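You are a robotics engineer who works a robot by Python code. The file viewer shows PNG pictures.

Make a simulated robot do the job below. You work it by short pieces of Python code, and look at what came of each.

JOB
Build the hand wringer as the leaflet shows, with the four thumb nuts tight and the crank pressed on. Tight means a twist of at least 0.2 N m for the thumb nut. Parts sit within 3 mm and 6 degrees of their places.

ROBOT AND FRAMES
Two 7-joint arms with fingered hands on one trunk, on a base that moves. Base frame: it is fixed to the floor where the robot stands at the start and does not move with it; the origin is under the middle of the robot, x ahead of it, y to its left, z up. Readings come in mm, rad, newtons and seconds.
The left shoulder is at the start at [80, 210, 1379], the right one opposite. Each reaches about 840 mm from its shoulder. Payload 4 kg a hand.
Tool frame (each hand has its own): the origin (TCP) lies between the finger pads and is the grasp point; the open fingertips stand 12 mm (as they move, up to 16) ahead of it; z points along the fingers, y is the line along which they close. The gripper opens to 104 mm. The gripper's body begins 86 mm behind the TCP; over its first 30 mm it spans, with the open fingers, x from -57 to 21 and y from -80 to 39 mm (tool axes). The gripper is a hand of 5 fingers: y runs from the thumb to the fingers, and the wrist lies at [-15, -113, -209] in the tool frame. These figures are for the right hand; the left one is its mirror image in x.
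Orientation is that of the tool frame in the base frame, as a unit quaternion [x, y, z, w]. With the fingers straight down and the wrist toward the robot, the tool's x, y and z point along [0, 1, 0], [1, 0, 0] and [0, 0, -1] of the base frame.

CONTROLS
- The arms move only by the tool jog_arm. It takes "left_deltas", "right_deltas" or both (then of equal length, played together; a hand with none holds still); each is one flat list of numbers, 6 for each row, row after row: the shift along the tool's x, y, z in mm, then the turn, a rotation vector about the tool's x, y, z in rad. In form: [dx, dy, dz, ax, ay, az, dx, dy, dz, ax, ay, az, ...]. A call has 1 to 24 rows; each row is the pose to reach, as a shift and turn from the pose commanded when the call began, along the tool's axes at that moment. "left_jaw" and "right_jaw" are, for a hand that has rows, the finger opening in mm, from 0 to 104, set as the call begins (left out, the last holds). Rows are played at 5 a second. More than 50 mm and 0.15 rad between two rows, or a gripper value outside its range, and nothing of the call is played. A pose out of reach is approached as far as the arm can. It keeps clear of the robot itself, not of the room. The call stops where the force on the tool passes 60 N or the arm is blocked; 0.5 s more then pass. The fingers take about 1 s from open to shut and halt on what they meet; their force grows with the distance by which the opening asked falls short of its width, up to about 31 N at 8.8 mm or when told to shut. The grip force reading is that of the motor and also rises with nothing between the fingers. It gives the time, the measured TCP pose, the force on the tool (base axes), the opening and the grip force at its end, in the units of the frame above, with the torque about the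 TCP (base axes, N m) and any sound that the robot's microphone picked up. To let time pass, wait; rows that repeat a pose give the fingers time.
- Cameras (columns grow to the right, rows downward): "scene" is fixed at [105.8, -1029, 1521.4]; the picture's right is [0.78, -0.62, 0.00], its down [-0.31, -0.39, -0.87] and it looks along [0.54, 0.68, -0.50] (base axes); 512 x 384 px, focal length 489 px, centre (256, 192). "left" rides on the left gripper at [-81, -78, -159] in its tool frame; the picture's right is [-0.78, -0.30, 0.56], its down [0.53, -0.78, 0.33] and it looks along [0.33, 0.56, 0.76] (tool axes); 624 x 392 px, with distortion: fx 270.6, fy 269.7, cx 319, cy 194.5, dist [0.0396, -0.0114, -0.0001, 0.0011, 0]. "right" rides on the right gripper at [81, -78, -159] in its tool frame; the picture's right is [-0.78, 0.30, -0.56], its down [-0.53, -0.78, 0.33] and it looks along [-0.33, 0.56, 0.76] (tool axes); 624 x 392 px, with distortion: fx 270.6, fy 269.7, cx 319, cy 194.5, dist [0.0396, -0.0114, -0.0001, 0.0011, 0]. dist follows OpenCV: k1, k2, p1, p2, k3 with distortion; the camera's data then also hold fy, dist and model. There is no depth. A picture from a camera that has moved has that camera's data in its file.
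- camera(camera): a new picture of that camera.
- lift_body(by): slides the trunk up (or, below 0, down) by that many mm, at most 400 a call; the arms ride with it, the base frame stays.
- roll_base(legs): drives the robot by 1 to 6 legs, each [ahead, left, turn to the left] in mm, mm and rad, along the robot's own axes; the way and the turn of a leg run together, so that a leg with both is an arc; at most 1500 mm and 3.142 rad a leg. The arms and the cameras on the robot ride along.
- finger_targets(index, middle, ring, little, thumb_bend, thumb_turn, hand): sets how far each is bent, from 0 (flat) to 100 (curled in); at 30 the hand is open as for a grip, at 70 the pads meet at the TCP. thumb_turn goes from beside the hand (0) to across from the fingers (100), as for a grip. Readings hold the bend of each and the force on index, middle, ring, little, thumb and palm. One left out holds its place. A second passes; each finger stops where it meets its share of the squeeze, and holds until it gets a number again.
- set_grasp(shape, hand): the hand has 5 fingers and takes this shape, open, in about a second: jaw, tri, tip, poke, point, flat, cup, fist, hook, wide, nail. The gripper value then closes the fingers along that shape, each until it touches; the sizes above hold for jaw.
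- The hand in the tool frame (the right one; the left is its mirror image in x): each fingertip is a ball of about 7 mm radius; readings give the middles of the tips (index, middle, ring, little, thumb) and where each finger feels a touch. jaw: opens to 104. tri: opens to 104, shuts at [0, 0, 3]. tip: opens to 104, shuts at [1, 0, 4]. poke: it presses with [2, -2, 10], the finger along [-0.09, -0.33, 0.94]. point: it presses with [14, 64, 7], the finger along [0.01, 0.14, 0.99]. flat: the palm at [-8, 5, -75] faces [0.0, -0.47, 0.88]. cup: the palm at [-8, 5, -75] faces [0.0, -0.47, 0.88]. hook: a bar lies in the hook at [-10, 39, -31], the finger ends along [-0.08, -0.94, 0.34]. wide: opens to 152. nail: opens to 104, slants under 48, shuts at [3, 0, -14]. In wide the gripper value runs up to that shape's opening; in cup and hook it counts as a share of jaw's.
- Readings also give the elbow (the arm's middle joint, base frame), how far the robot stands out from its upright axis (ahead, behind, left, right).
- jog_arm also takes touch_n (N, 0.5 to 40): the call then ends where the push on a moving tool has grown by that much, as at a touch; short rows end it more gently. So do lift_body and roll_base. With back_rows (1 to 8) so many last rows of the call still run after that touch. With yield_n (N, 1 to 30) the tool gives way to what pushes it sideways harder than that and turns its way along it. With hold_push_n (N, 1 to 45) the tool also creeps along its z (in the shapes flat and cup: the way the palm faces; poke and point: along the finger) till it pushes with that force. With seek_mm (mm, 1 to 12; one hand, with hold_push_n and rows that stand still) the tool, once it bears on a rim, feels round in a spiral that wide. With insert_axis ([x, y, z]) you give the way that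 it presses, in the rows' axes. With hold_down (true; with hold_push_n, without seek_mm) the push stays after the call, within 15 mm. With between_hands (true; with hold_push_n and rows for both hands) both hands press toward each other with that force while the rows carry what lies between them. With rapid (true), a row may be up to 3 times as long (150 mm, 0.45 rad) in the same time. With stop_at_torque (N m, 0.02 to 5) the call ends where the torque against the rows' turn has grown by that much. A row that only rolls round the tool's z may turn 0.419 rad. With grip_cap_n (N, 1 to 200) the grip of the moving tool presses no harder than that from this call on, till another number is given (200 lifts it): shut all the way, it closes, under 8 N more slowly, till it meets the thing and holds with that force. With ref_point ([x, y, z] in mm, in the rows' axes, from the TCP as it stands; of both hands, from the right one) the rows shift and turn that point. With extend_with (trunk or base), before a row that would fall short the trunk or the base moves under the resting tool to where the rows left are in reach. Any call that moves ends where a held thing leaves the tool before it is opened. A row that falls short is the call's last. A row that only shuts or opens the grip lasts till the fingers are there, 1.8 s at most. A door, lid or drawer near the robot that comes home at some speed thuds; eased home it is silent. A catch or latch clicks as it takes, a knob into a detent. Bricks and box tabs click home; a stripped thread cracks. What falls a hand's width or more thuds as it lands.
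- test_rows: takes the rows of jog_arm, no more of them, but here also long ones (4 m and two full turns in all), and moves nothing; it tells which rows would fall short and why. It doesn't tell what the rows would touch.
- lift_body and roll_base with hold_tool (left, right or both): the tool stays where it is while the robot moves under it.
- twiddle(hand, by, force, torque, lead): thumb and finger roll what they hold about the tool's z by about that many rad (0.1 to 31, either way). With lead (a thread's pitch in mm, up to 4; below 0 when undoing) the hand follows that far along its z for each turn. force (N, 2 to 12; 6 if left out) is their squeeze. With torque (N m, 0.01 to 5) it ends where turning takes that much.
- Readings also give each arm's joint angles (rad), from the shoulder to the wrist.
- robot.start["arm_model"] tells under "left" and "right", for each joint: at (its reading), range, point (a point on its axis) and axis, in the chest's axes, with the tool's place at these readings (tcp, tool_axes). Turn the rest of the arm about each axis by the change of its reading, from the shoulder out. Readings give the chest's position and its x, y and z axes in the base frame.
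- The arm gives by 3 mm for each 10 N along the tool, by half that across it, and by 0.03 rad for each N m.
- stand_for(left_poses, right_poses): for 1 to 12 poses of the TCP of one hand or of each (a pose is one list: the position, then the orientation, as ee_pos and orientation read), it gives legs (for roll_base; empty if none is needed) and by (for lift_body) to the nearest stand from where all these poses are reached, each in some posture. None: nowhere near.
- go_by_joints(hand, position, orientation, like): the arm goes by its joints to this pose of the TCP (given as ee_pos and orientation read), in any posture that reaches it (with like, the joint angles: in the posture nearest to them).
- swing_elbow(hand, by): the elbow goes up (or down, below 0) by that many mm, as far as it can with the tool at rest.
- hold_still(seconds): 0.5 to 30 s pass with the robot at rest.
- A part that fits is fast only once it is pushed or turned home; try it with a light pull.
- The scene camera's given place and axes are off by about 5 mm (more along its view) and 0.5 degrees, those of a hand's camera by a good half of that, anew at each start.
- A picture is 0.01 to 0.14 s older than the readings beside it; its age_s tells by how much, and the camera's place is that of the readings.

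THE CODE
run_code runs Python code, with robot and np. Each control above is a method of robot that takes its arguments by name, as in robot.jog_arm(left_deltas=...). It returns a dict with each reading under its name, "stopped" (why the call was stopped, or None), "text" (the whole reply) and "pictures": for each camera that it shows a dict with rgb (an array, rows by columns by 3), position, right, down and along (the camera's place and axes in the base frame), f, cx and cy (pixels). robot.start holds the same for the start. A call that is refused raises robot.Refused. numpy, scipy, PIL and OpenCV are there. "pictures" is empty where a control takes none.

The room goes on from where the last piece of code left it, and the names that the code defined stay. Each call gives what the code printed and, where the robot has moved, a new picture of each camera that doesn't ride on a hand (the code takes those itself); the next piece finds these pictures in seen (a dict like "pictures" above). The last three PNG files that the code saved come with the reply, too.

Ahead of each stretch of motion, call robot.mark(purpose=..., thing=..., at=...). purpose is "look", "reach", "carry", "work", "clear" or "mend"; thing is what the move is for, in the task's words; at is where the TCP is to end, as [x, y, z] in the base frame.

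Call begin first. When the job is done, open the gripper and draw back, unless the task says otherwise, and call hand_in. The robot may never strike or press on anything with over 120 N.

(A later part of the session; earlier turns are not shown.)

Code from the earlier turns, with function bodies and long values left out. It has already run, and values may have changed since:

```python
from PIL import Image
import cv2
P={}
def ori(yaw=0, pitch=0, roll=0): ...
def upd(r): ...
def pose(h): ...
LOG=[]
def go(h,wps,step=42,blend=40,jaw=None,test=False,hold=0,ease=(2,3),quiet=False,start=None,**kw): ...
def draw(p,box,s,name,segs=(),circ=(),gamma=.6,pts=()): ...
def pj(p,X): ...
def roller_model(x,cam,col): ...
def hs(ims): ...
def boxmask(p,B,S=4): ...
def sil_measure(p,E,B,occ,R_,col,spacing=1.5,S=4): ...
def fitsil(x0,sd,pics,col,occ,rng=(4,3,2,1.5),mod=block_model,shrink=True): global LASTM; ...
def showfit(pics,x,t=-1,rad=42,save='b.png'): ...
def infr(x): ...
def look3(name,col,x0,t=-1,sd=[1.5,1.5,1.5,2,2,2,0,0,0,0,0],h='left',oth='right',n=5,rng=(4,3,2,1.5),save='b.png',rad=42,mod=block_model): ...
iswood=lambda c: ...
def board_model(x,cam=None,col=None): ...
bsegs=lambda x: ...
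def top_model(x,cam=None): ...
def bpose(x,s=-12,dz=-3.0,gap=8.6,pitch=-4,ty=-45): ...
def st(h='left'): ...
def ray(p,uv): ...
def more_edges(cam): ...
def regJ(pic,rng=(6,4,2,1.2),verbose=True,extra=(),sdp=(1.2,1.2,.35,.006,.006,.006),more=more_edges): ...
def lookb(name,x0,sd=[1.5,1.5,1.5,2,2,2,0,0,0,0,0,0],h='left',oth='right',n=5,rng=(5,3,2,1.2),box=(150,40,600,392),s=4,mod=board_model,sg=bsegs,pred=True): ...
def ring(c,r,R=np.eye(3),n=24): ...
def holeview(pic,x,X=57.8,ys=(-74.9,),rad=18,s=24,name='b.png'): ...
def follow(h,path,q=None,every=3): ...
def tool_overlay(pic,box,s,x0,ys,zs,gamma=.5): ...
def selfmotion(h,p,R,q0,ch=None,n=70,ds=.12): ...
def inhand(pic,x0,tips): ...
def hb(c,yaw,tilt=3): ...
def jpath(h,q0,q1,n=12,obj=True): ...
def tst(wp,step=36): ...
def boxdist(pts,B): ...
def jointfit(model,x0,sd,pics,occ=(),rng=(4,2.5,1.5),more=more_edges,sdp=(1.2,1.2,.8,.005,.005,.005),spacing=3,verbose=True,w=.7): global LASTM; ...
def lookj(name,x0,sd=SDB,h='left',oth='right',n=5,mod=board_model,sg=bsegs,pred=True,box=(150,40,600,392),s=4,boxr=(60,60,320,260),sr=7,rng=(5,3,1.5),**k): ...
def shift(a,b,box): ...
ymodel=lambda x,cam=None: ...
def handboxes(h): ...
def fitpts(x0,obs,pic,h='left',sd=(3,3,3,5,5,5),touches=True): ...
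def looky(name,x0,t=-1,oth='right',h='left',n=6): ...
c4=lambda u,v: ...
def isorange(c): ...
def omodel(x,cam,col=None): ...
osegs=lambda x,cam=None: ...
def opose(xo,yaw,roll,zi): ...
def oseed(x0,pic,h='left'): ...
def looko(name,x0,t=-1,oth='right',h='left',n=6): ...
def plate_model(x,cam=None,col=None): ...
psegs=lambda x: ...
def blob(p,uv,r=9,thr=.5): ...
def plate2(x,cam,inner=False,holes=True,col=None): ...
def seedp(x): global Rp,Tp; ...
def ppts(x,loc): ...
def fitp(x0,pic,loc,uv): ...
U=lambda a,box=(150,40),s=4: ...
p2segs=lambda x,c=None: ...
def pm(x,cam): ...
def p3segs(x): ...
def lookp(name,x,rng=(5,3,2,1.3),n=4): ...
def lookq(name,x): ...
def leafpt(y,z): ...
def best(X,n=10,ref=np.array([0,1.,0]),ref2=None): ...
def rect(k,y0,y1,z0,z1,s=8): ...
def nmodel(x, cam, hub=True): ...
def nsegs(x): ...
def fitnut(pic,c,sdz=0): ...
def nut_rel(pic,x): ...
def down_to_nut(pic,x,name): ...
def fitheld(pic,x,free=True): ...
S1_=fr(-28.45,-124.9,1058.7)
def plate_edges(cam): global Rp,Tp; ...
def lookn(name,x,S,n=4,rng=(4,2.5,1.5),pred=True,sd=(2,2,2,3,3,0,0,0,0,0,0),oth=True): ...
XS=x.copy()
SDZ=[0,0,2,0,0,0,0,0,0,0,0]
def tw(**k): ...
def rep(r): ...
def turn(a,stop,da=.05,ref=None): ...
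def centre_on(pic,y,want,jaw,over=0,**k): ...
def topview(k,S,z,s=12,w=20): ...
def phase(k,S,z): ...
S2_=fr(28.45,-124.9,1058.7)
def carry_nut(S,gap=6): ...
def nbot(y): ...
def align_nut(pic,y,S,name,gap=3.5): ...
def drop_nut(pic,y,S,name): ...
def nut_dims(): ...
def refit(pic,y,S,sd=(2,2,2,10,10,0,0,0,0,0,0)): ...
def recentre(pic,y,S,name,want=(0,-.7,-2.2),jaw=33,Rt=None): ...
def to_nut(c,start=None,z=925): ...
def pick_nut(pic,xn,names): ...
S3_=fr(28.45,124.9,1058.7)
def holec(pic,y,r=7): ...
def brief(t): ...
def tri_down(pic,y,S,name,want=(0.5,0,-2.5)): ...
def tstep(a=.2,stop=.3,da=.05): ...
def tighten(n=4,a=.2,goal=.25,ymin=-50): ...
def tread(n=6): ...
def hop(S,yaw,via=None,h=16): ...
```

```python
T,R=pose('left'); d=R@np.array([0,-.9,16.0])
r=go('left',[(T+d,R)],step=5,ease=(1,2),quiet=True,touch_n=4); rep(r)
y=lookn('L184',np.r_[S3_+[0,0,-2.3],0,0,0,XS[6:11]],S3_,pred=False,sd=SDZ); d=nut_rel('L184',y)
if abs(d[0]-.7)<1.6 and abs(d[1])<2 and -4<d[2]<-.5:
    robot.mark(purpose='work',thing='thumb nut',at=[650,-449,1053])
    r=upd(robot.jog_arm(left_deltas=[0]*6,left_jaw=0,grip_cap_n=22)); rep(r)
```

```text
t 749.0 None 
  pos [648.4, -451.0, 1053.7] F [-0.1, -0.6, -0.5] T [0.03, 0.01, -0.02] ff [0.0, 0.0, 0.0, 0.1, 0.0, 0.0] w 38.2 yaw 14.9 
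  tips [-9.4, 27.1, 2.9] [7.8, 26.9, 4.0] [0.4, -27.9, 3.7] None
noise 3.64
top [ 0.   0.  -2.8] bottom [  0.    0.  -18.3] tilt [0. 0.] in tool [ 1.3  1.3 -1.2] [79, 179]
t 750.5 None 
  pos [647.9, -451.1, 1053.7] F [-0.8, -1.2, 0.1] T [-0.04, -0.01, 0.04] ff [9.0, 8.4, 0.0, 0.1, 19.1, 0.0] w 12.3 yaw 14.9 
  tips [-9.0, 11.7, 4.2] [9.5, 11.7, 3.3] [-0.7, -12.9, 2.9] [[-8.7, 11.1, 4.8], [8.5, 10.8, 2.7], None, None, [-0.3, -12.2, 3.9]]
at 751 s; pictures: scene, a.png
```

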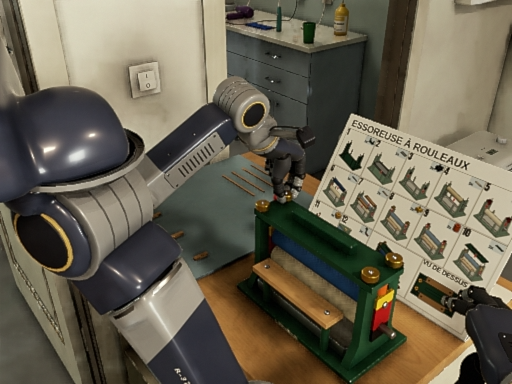

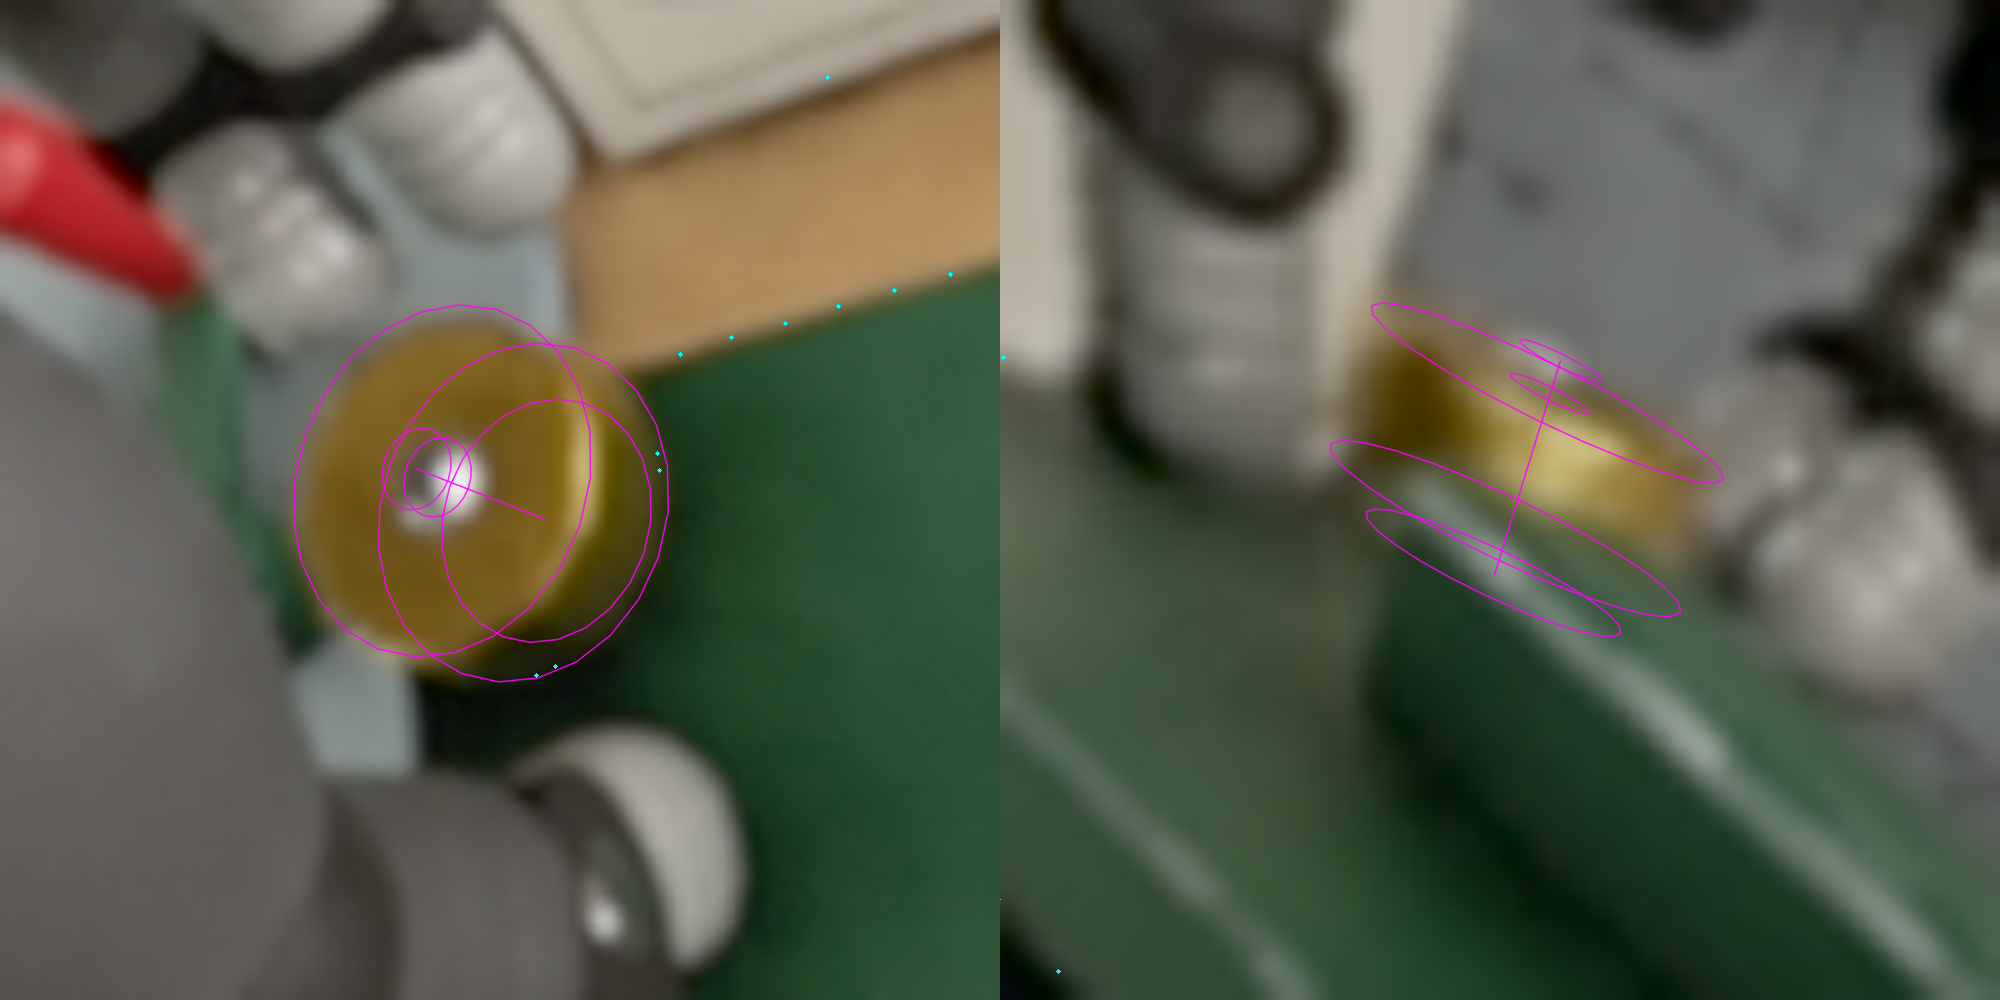

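```python
tighten(3,ymin=-55)
```

```text
t 751.7 None 
  pos [648.1, -450.9, 1053.6] F [-3.0, -0.4, -0.4] T [-0.01, -0.03, 0.07] ff [9.3, 11.8, 0.0, 0.0, 20.8, 0.0] w 11.7 yaw 3.6 
  tips [-10.0, 10.9, 3.7] [10.0, 10.7, 3.0] [-3.3, -13.8, 2.7] [[-8.1, 9.8, 2.2], [9.1, 9.9, 3.5], None, None, [-2.3, -11.7, 2.4]]
t 752.7 None 
  pos [648.2, -450.9, 1053.7] F [-3.9, 1.1, 0.5] T [0.02, 0.04, 0.1] ff [8.4, 13.1, 0.1, 0.0, 21.7, 0.0] w 10.8 yaw -7.7 
  tips [-10.0, 10.9, 3.7] [10.0, 10.7, 3.0] [-3.3, -13.8, 2.7] [[-8.1, 10.3, 3.5], [9.2, 9.7, 2.8], None, None, [-3.3, -12.2, 2.9]]
t 753.8 None 
  pos [648.0, -450.6, 1053.7] F [-2.9, -1.3, 0.9] T [0.03, -0.02, 0.15] ff [10.4, 17.4, 0.0, 0.0, 24.4, 0.1] w 11.2 yaw -19.1 
  tips [-10.0, 10.9, 3.7] [8.9, 12.1, 2.3] [-1.9, -13.2, 2.8] [[-8.6, 10.7, 2.6], [7.7, 9.1, 3.5], None, None, [-0.9, -12.3, 2.5]]
at 754 s; pictures: scene
```

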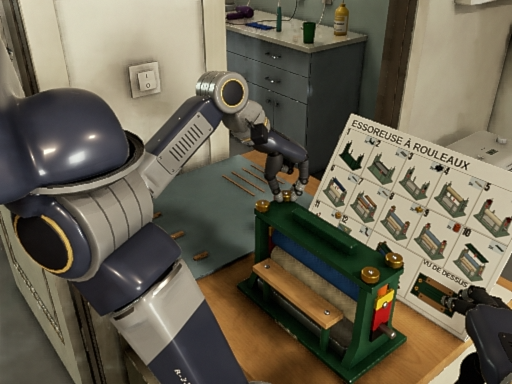

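```python
tighten(4,goal=.27,ymin=-68)
```

```text
t 754.9 None 
  pos [648.4, -449.0, 1053.2] F [-3.1, -1.5, 0.0] T [0.02, 0.0, 0.21] ff [10.5, 18.3, 0.1, 0.0, 25.2, 0.1] w 11.2 yaw -30.7 
  tips [-8.9, 12.1, 2.8] [8.9, 12.1, 2.3] [-1.9, -13.2, 2.8] [[-7.4, 11.1, 3.1], [7.9, 11.2, 3.7], None, None, [-0.5, -11.8, 2.6]]
t 756.0 None 
  pos [648.5, -448.9, 1053.2] F [-4.8, 0.3, 0.0] T [-0.02, 0.01, 0.22] ff [10.3, 19.0, 0.0, 0.0, 26.7, 0.0] w 11.2 yaw -41.9 
  tips [-8.9, 12.1, 2.8] [8.9, 12.1, 2.3] [-1.9, -13.2, 2.8] [[-7.6, 10.7, 2.8], [8.2, 11.0, 3.0], None, None, [-0.8, -11.9, 1.5]]
t 757.1 None 
  pos [648.4, -448.9, 1053.2] F [-3.4, 0.2, 0.0] T [0.01, -0.02, 0.28] ff [9.5, 19.5, 0.0, 0.0, 27.0, 0.0] w 11.2 yaw -53.2 
  tips [-8.9, 10.7, 2.3] [8.9, 12.1, 2.3] [-1.9, -13.2, 2.8] [[-7.8, 10.1, 3.0], [7.7, 10.9, 3.3], None, None, [-0.6, -11.9, 2.1]]
at 757 s; pictures: scene
```

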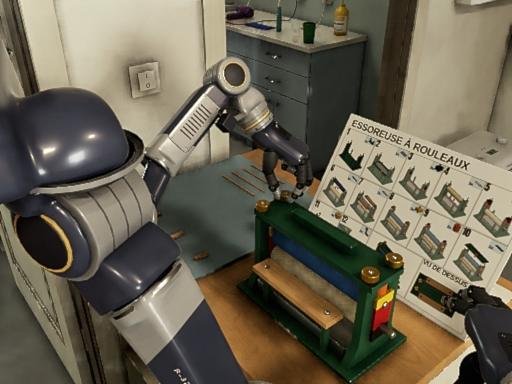

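```python
Tz,F,thx,r=tstep(.12)
if Tz>.25:
    r=hop(S2_,-4,via=[(np.array([645,-500,1095.]),ori(-42),25),(np.array([645,-650,1095.]),ori(-14),25)])
    y=lookn('L185',np.r_[S2_+[0,0,-2.3],0,0,0,XS[6:11]],S2_,pred=False,sd=SDZ)
```

```text
t 757.7 None 
  pos [648.4, -448.8, 1053.4] F [-2.9, 0.9, -0.2] T [0.0, -0.01, 0.32] ff [9.2, 20.0, 0.0, 0.1, 27.8, 0.0] w 11.2 yaw -60.2 
  tips [-8.9, 10.7, 2.3] [8.9, 12.1, 2.3] [-1.9, -13.2, 2.8] [[-6.6, 10.0, 3.4], [8.2, 11.6, 2.8], None, None, [0.1, -12.0, 1.7]]
every row is in reach
t 759.2 None 
  pos [648.6, -449.5, 1053.7] F [-0.3, 0.1, 0.0] T [0.03, 0.01, 0.01] ff [0.0, 0.1, 0.0, 0.1, 0.1, 0.0] w 36.0 yaw -60.7 
  tips [-9.5, 24.4, 3.4] [9.2, 23.6, 4.0] [-0.5, -24.9, 3.4] None
t 762.0 None 
  pos [648.8, -699.9, 1068.1] F [-0.8, -0.6, 0.2] T [-0.03, 0.01, 0.0] ff [0.0, 0.0, 0.0, 0.0, 0.1, 0.0] w 41.1 yaw -4.3 
  tips [-9.0, 27.2, 4.3] [8.8, 26.3, 4.1] [0.0, -27.8, 3.0] None
top [ 0.   0.  -2.7] bottom [  0.    0.  -18.2] tilt [0. 0.] in tool [ 0.6 -1.  14.3] [98, 187]
at 762 s; pictures: scene, a.png
```

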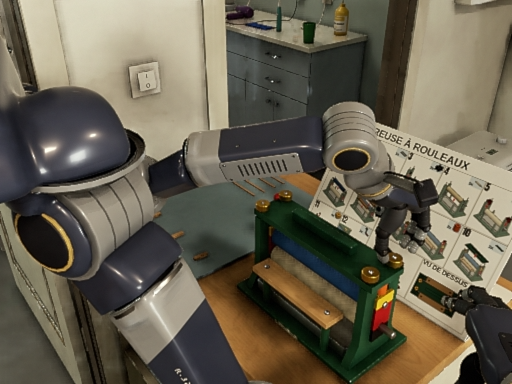

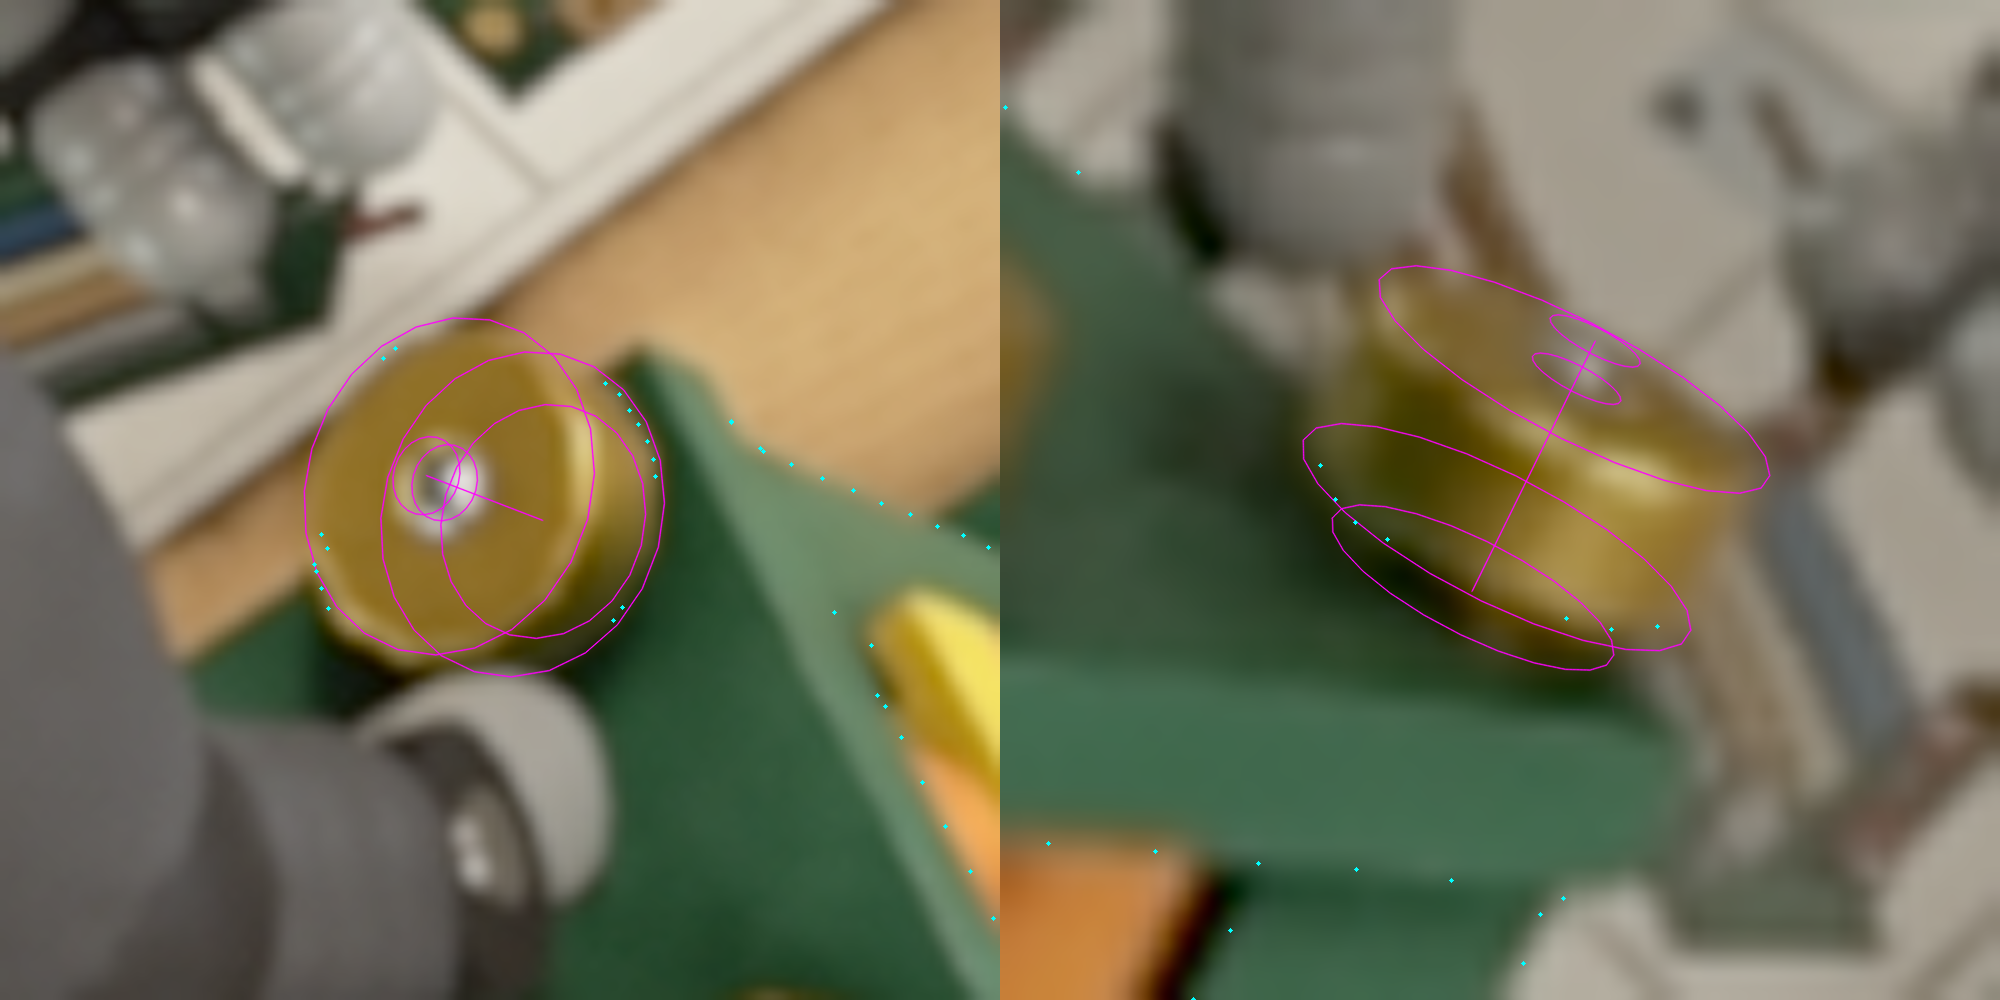

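```python
T,R=pose('left'); d=R@np.array([.3,-.8,16.2])
r=go('left',[(T+d,R)],step=5,ease=(1,2),quiet=True,touch_n=4); rep(r)
y=lookn('L186',np.r_[S2_+[0,0,-2.3],0,0,0,XS[6:11]],S2_,pred=False,sd=SDZ); d=nut_rel('L186',y)
if abs(d[0]-.7)<1.6 and abs(d[1])<2 and -4<d[2]<-.5:
    robot.mark(purpose='work',thing='thumb nut',at=[648,-699,1053])
    r=upd(robot.jog_arm(left_deltas=[0]*6,left_jaw=0,grip_cap_n=22)); rep(r)
```

```text
t 763.5 None 
  pos [649.0, -699.7, 1053.3] F [1.0, 0.2, -0.7] T [0.01, 0.01, -0.01] ff [0.0, 0.0, 0.0, 0.0, 0.1, 0.0] w 41.1 yaw -3.9 
  tips [-9.0, 27.2, 4.3] [8.8, 26.3, 4.1] [0.0, -27.8, 3.0] None
noise 8.98
noise 3.79
top [ 0.   0.  -2.2] bottom [  0.    0.  -17.7] tilt [0. 0.] in tool [ 0.2  0.5 -2.2] [104, 182]
t 765.7 None 
  pos [648.9, -699.6, 1053.4] F [-3.4, 0.9, 0.0] T [0.0, 0.02, 0.02] ff [9.3, 8.2, 0.0, 0.1, 19.5, 0.1] w 13.4 yaw -3.9 
  tips [-9.5, 12.2, 2.1] [8.8, 10.9, 2.0] [-1.2, -14.0, 2.3] [[-8.5, 9.8, 3.0], [8.1, 10.0, 1.9], None, None, [-0.2, -12.7, 1.7]]
at 766 s; pictures: scene, a.png
```

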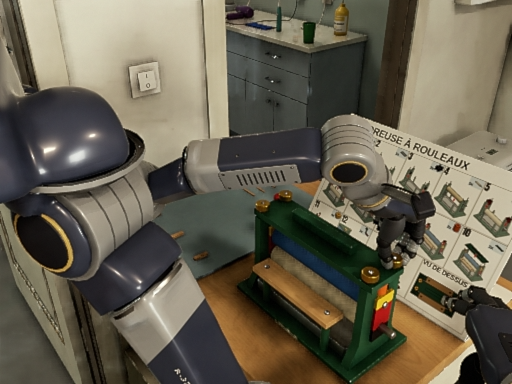

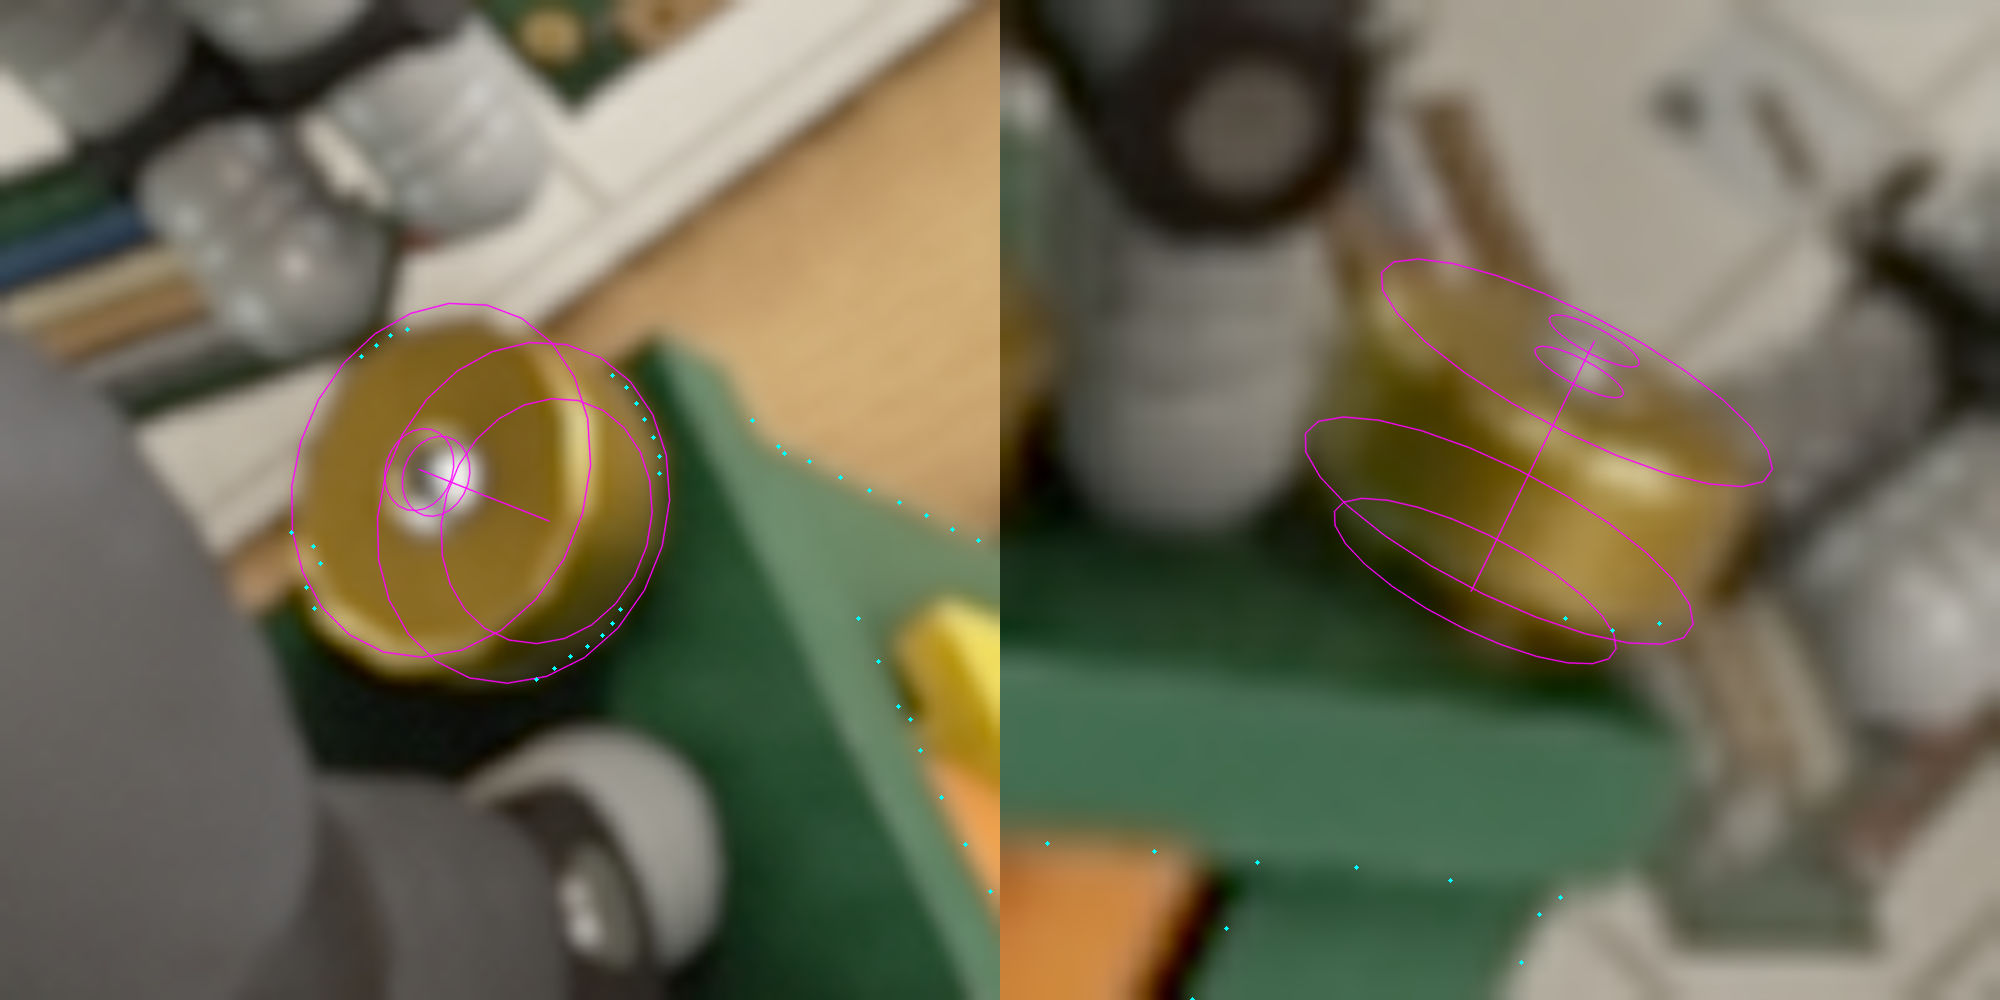

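```python
tighten(7,goal=.27,ymin=-85)
```

```text
t 767.0 None 
  pos [648.6, -699.3, 1053.5] F [-2.6, -0.4, -0.4] T [0.03, -0.04, 0.06] ff [8.6, 9.9, 0.1, 0.0, 20.0, 0.0] w 13.4 yaw -15.3 
  tips [-9.5, 12.2, 2.1] [9.7, 11.3, 2.1] [-2.9, -14.4, 2.1] [[-8.0, 10.6, 2.6], [8.5, 8.3, 2.2], None, None, [-3.7, -11.6, 1.4]]
t 768.2 None 
  pos [646.3, -699.6, 1052.7] F [-5.0, -1.1, -0.1] T [0.0, -0.02, 0.18] ff [9.5, 13.2, 0.0, 0.1, 24.7, 0.0] w 12.8 yaw -26.8 
  tips [-9.5, 12.2, 2.1] [10.3, 11.4, 1.8] [-2.8, -12.6, 1.8] [[-9.0, 11.2, 2.5], [9.4, 10.3, 3.1], None, None, [-2.1, -12.4, 1.9]]
t 769.3 None 
  pos [646.4, -699.4, 1052.7] F [-2.3, -1.9, 0.5] T [0.03, -0.05, 0.22] ff [10.2, 17.6, 0.0, 0.1, 26.6, 0.0] w 12.8 yaw -38.0 
  tips [-9.5, 12.2, 2.1] [9.2, 10.4, 3.3] [-2.3, -14.1, 1.9] [[-7.7, 11.2, 2.1], [7.8, 9.6, 2.8], None, None, [-1.8, -12.2, 1.5]]
t 770.5 None 
  pos [646.3, -699.4, 1052.9] F [-3.6, -1.6, 0.0] T [0.05, -0.05, 0.27] ff [9.5, 18.4, 0.0, 0.1, 28.3, 0.1] w 12.5 yaw -49.5 
  tips [-9.5, 12.2, 2.1] [9.1, 12.7, 3.0] [-2.1, -14.3, 1.6] [[-7.2, 11.8, 2.7], [8.5, 10.9, 2.7], None, None, [-0.5, -11.4, 1.3]]
at 771 s; pictures: scene
```

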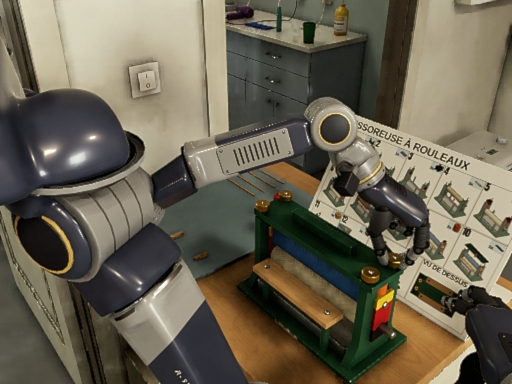

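```python
Tz,F,thx,r=tstep(.15)
if Tz>.26:
    r=hop(S1_,-20)
    y=lookn('L187',np.r_[S1_+[0,0,-2.3],0,0,0,XS[6:11]],S1_,pred=False,sd=SDZ)
```

```text
t 771.5 None 
  pos [646.5, -699.4, 1052.8] F [-4.3, -0.2, 0.3] T [0.01, -0.06, 0.3] ff [9.7, 18.7, 0.0, 0.0, 29.8, 0.0] w 13.0 yaw -58.1 
  tips [-9.5, 12.2, 2.1] [8.9, 11.0, 2.8] [-2.1, -14.3, 1.6] [[-7.6, 11.3, 3.4], [8.2, 10.9, 2.8], None, None, [-1.7, -11.3, 1.1]]
every row is in reach
t 774.5 None 
  pos [646.2, -698.6, 1052.1] F [-0.3, 0.1, -0.2] T [0.02, 0.01, -0.03] ff [0.0, 0.0, 0.0, 0.0, 0.1, 0.1] w 36.8 yaw -58.1 
  tips [-8.5, 24.2, 4.3] [9.0, 23.7, 3.3] [-0.2, -25.7, 1.8] None
t 778.0 None 
  pos [595.0, -697.7, 1071.8] F [-0.3, 0.3, -0.2] T [0.01, -0.02, 0.01] ff [0.1, 0.1, 0.0, 0.0, 0.1, 0.1] w 40.8 yaw -20.2 
  tips [-9.3, 27.1, 4.2] [9.3, 27.5, 4.3] [0.0, -28.1, 1.8] None
noise 4.11
top [ 0.   0.  -2.6] bottom [  0.    0.  -18.1] tilt [0. 0.] in tool [-0.6 -2.5 14.7] [89, 190]
at 778 s; pictures: scene, a.png
```

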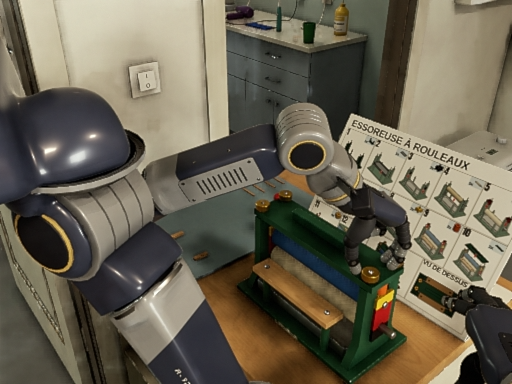

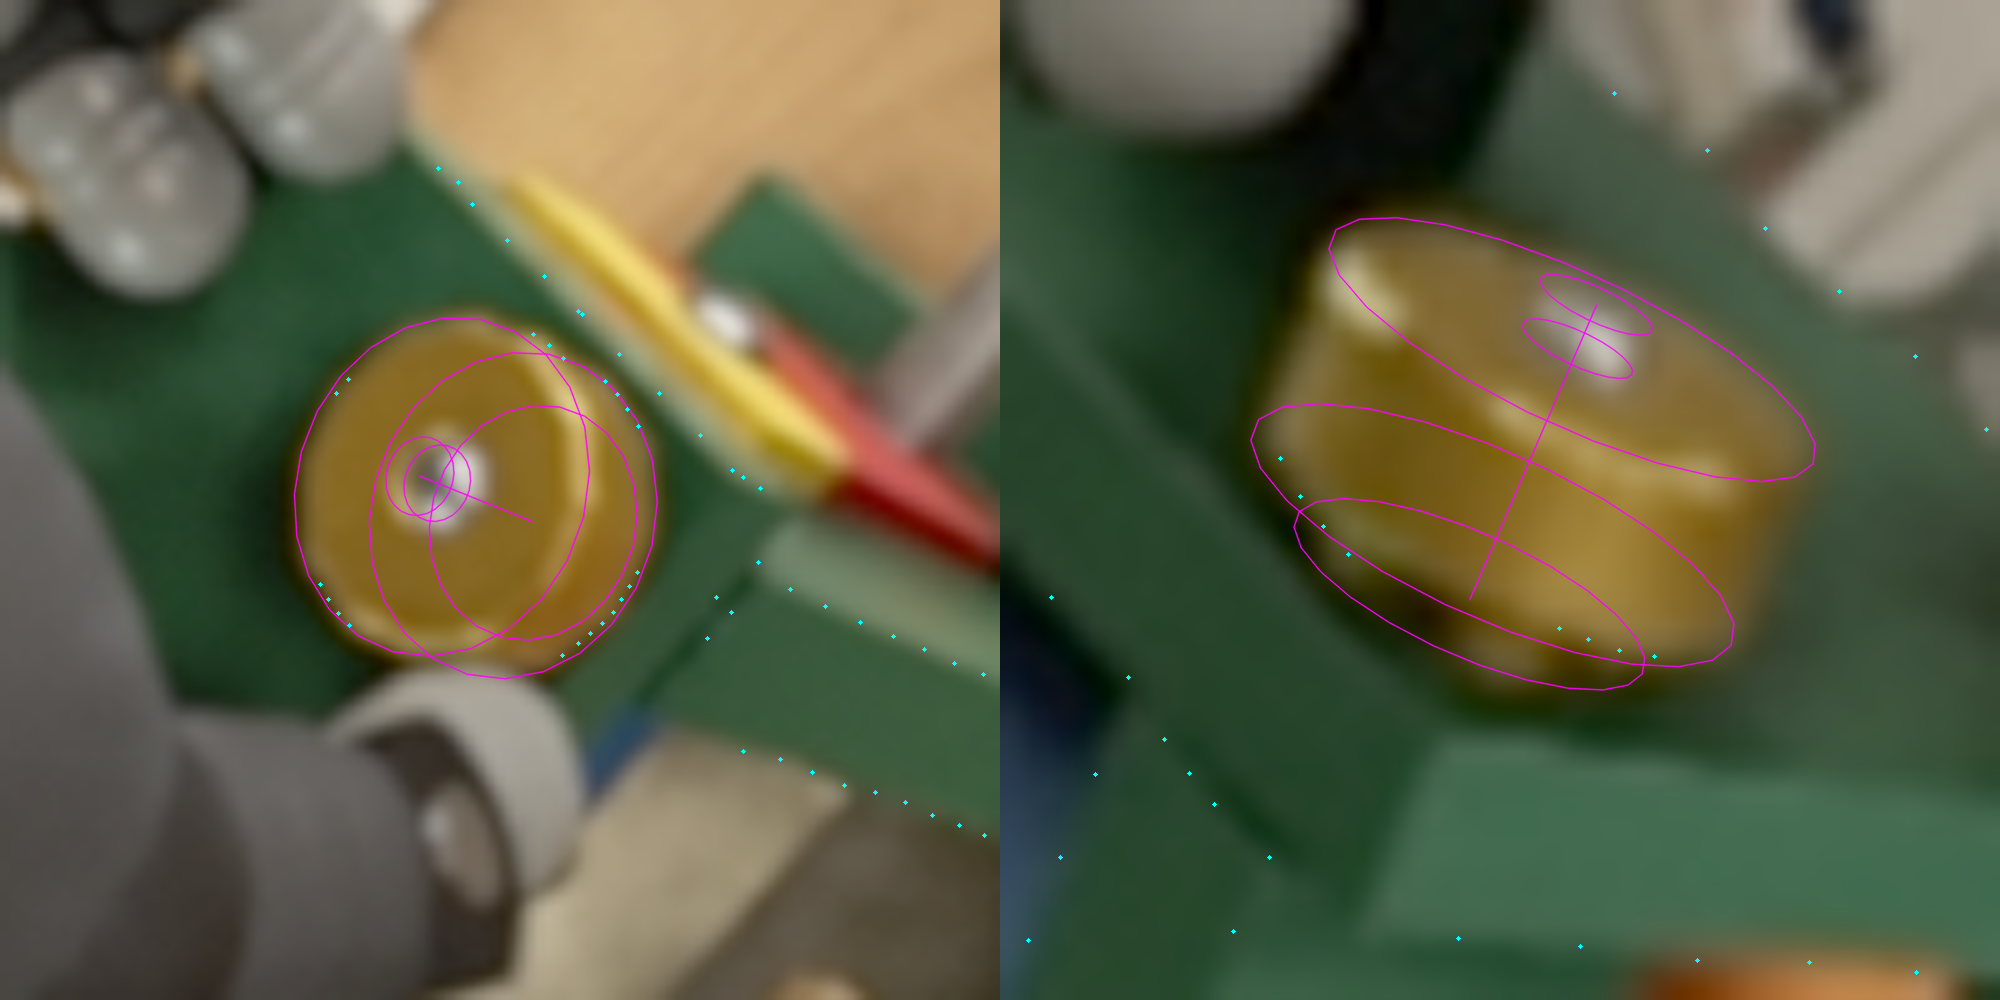

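```python
T,R=pose('left'); d=R@np.array([-.9,-2.3,16.8])
r=go('left',[(T+d*[1,1,.3],R,3),(T+d,R)],step=5,ease=(1,2),quiet=True,touch_n=4); rep(r)
y=lookn('L188',np.r_[S1_+[0,0,-2.3],0,0,0,XS[6:11]],S1_,pred=False,sd=SDZ); d=nut_rel('L188',y)
if abs(d[0]-.5)<1.6 and abs(d[1])<2 and -4<d[2]<-.5:
    robot.mark(purpose='work',thing='thumb nut',at=[591,-699,1053])
    r=upd(robot.jog_arm(left_deltas=[0]*6,left_jaw=0,grip_cap_n=22)); rep(r)
    tighten(3,goal=.28,ymin=-62)
```

```text
t 779.5 None 
  pos [591.4, -699.5, 1055.3] F [-1.7, -0.7, 4.4] T [-0.02, -0.16, -0.04] ff [0.0, 3.2, 0.0, 0.1, 0.1, 0.0] w 41.3 yaw -20.4 
  tips [-9.3, 27.1, 4.2] [9.1, 25.2, 3.6] [0.0, -28.1, 1.8] [None, [11.9, 44.4, -0.9], None, None, None]
top [ 0.   0.  -2.7] bottom [  0.    0.  -18.2] tilt [0. 0.] in tool [ 0.9  0.8 -1.3] [88, 187]
t 781.0 None 
  pos [591.0, -697.8, 1053.0] F [-0.3, 1.5, -0.1] T [-0.02, 0.0, 0.03] ff [7.7, 6.5, 0.0, 0.0, 15.1, 0.0] w 21.3 yaw -20.4 
  tips [-9.4, 15.7, 2.7] [9.4, 16.4, 2.6] [-1.5, -15.7, 1.5] [[-6.5, 11.8, 3.0], [5.6, 13.0, 3.2], None, None, [0.1, -11.3, 2.6]]
t 782.3 None 
  pos [590.3, -697.5, 1054.5] F [0.1, 2.0, -0.9] T [0.0, 0.0, 0.15] ff [9.6, 13.2, 0.0, 0.1, 19.3, 0.1] w 17.8 yaw -31.7 
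  tips [-8.9, 16.5, 3.9] [9.8, 14.9, 3.0] [-3.0, -16.8, 2.2] [[-7.8, 12.4, 4.3], [7.0, 11.8, 3.0], None, None, [-2.2, -11.1, 2.4]]
t 783.5 None 
  pos [591.9, -696.7, 1054.7] F [0.6, 1.7, 0.5] T [-0.04, 0.03, 0.19] ff [10.1, 12.1, 0.0, 0.0, 20.6, 0.0] w 16.4 yaw -42.9 
  tips [-8.7, 16.1, 3.4] [9.0, 15.1, 3.4] [-0.7, -16.3, 1.7] [[-6.9, 11.9, 3.8], [6.6, 12.2, 2.8], None, None, [-1.0, -11.5, 1.8]]
t 784.6 None 
  pos [591.6, -697.5, 1053.7] F [2.0, 1.1, 0.3] T [0.02, 0.0, 0.31] ff [10.5, 14.4, 0.0, 0.0, 21.6, 0.0] w 16.6 yaw -54.3 
  tips [-9.7, 16.3, 3.7] [8.9, 14.1, 3.3] [-3.6, -16.6, 2.5] [[-7.5, 12.3, 4.0], [5.6, 11.5, 3.0], None, None, [-1.5, -11.0, 2.7]]
at 785 s; pictures: scene, a.png
```

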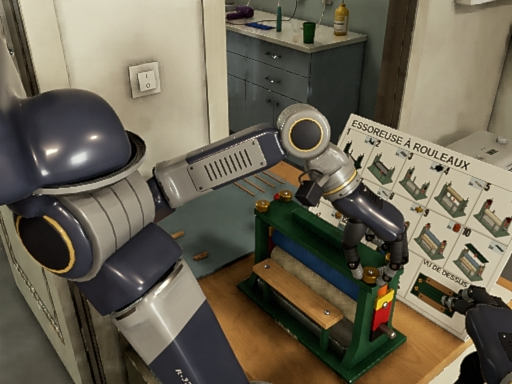

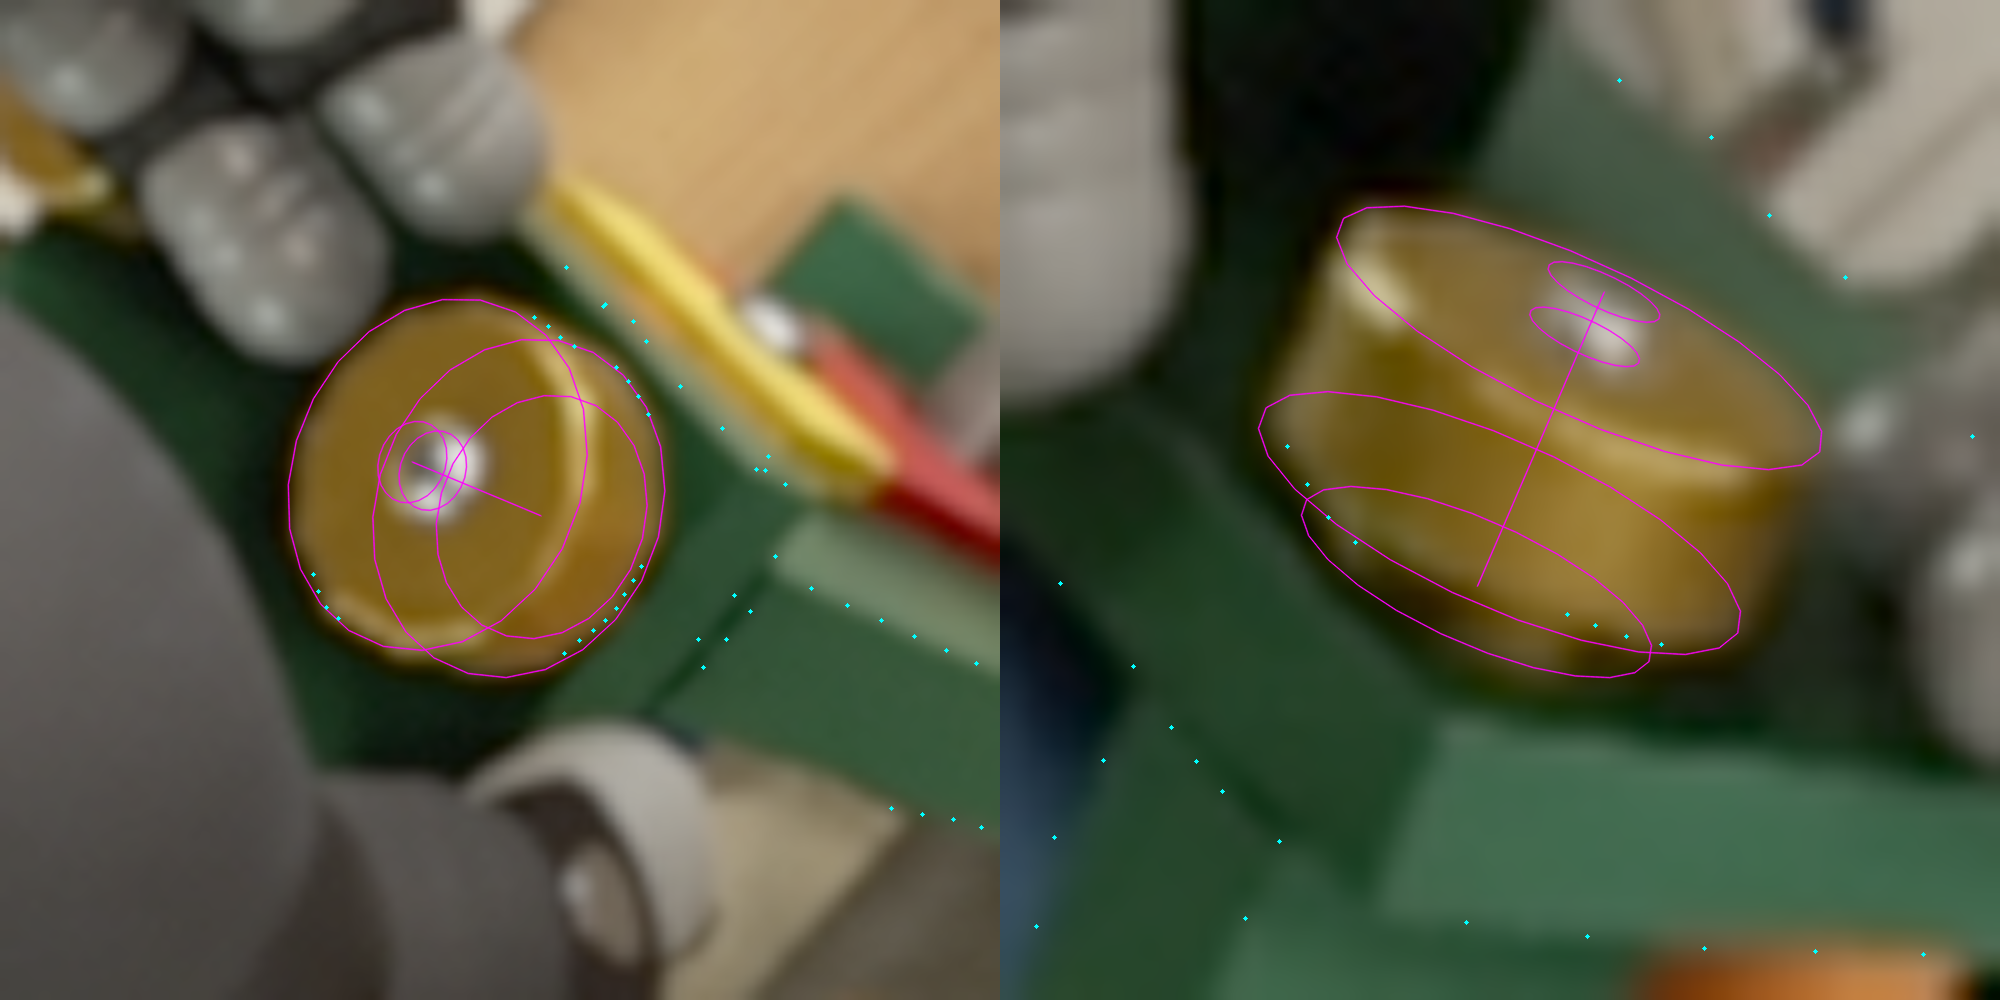

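```python
HC=np.array([708.6,-298.8,894.]); HH=np.array([762.5,-301.9,940.])
cand=[]
for k,p in P.items():
    if p.get('cam')!='left': continue
    m=(HC+HH)/2-[0,0,10]
    v=m-p['position']
    if v@p['along']<50: continue
    u=pj(p,m)
    if 40<u[0]<590 and 40<u[1]<350: cand.append((round(np.linalg.norm(v)),k,u.round().tolist(),p['position'].round().tolist()))
cand.sort()
for c in cand[:40]: print(c)
```

```text
(180, 'L25', [430.0, 347.0], [724.0, -347.0, 1080.0])
(192, 'L23', [438.0, 328.0], [704.0, -341.0, 1091.0])
(192, 'L23s', [438.0, 328.0], [704.0, -341.0, 1091.0])
(194, 'L24', [438.0, 327.0], [703.0, -342.0, 1093.0])
(240, 'L162', [284.0, 119.0], [543.0, -263.0, 1045.0])
(242, 'L150', [240.0, 192.0], [541.0, -336.0, 1047.0])
(242, 'L151', [238.0, 188.0], [540.0, -334.0, 1045.0])
(242, 'L161', [285.0, 121.0], [542.0, -263.0, 1047.0])
(265, 'L160', [308.0, 142.0], [540.0, -265.0, 1083.0])
(273, 'L149', [282.0, 207.0], [542.0, -335.0, 1097.0])
(285, 'L131', [214.0, 168.0], [488.0, -334.0, 1045.0])
(285, 'L132', [214.0, 168.0], [488.0, -334.0, 1045.0])
(286, 'L171', [253.0, 104.0], [486.0, -264.0, 1043.0])
(286, 'L172', [253.0, 104.0], [487.0, -264.0, 1044.0])
(287, 'L170', [251.0, 105.0], [486.0, -265.0, 1043.0])
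(309, 'L133', [251.0, 184.0], [489.0, -332.0, 1090.0])
(311, 'L169', [284.0, 130.0], [487.0, -262.0, 1091.0])
(315, 'L130', [254.0, 184.0], [486.0, -332.0, 1096.0])
(341, 'L49', [292.0, 55.0], [440.0, -351.0, 1069.0])
(358, 'L85', [246.0, 253.0], [450.0, -315.0, 1123.0])
(359, 'L48', [309.0, 73.0], [439.0, -349.0, 1104.0])
(375, 'L103', [412.0, 119.0], [702.0, -560.0, 1176.0])
(375, 'L104', [412.0, 118.0], [702.0, -561.0, 1175.0])
(375, 'L29', [263.0, 195.0], [446.0, -65.0, 949.0])
(375, 'L30', [263.0, 195.0], [446.0, -65.0, 949.0])
(382, 'L28', [288.0, 186.0], [442.0, -68.0, 984.0])
(382, 'L28s', [288.0, 186.0], [442.0, -68.0, 984.0])
(390, 'L91', [123.0, 258.0], [372.0, -277.0, 1046.0])
(398, 'L102', [419.0, 130.0], [699.0, -558.0, 1207.0])
(403, 'L90', [155.0, 262.0], [374.0, -279.0, 1083.0])
(405, 'L101', [403.0, 129.0], [692.0, -555.0, 1219.0])
(407, 'L168', [282.0, 321.0], [535.0, -475.0, 1216.0])
(408, 'L167', [282.0, 321.0], [536.0, -476.0, 1216.0])
(408, 'L2', [537.0, 90.0], [549.0, -153.0, 1238.0])
(408, 'L92', [161.0, 262.0], [372.0, -278.0, 1090.0])
(411, 'L166', [286.0, 321.0], [538.0, -475.0, 1222.0])
(419, 'L21', [405.0, 298.0], [335.0, -344.0, 1025.0])
(419, 'L22', [405.0, 298.0], [335.0, -344.0, 1025.0])
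(421, 'L164', [292.0, 322.0], [540.0, -475.0, 1236.0])
(421, 'L165', [294.0, 320.0], [539.0, -476.0, 1236.0])
at 785 s; pictures: none, as the robot has not moved
```

```python
def crop3(k,c,wmm,out=500,**kw):
    p=P[k]; u=pj(p,c).round().astype(int); d=np.linalg.norm(c-p['position']); w=int(round(wmm*p['f']/d*1.1))
    H,W=p['rgb'].shape[:2]; u=np.array([min(max(u[0],w),W-w),min(max(u[1],w),H-w)])
    s=max(2,int(np.ceil(out/(2*w))))
    im=np.array(draw(p,(u[0]-w,u[1]-w,u[0]+w,u[1]+w),s,None,**kw)); im=cv2.resize(im,(out,out),interpolation=cv2.INTER_AREA); cv2.putText(im,k,(5,20),0,.6,(255,255,0),1); return im
cm=(HC+HH)/2-[0,0,12]
ks=['L25','L23s','L162','L150','L149','L132','L169','L29','L28s','L103','L91','L21']
ims=[crop3(k,cm,55,gamma=.7) for k in ks]
Image.fromarray(np.vstack([np.hstack(ims[i:i+4]) for i in(0,4,8)])).save('a.png')
```

```text
at 785 s; pictures: a.png
```

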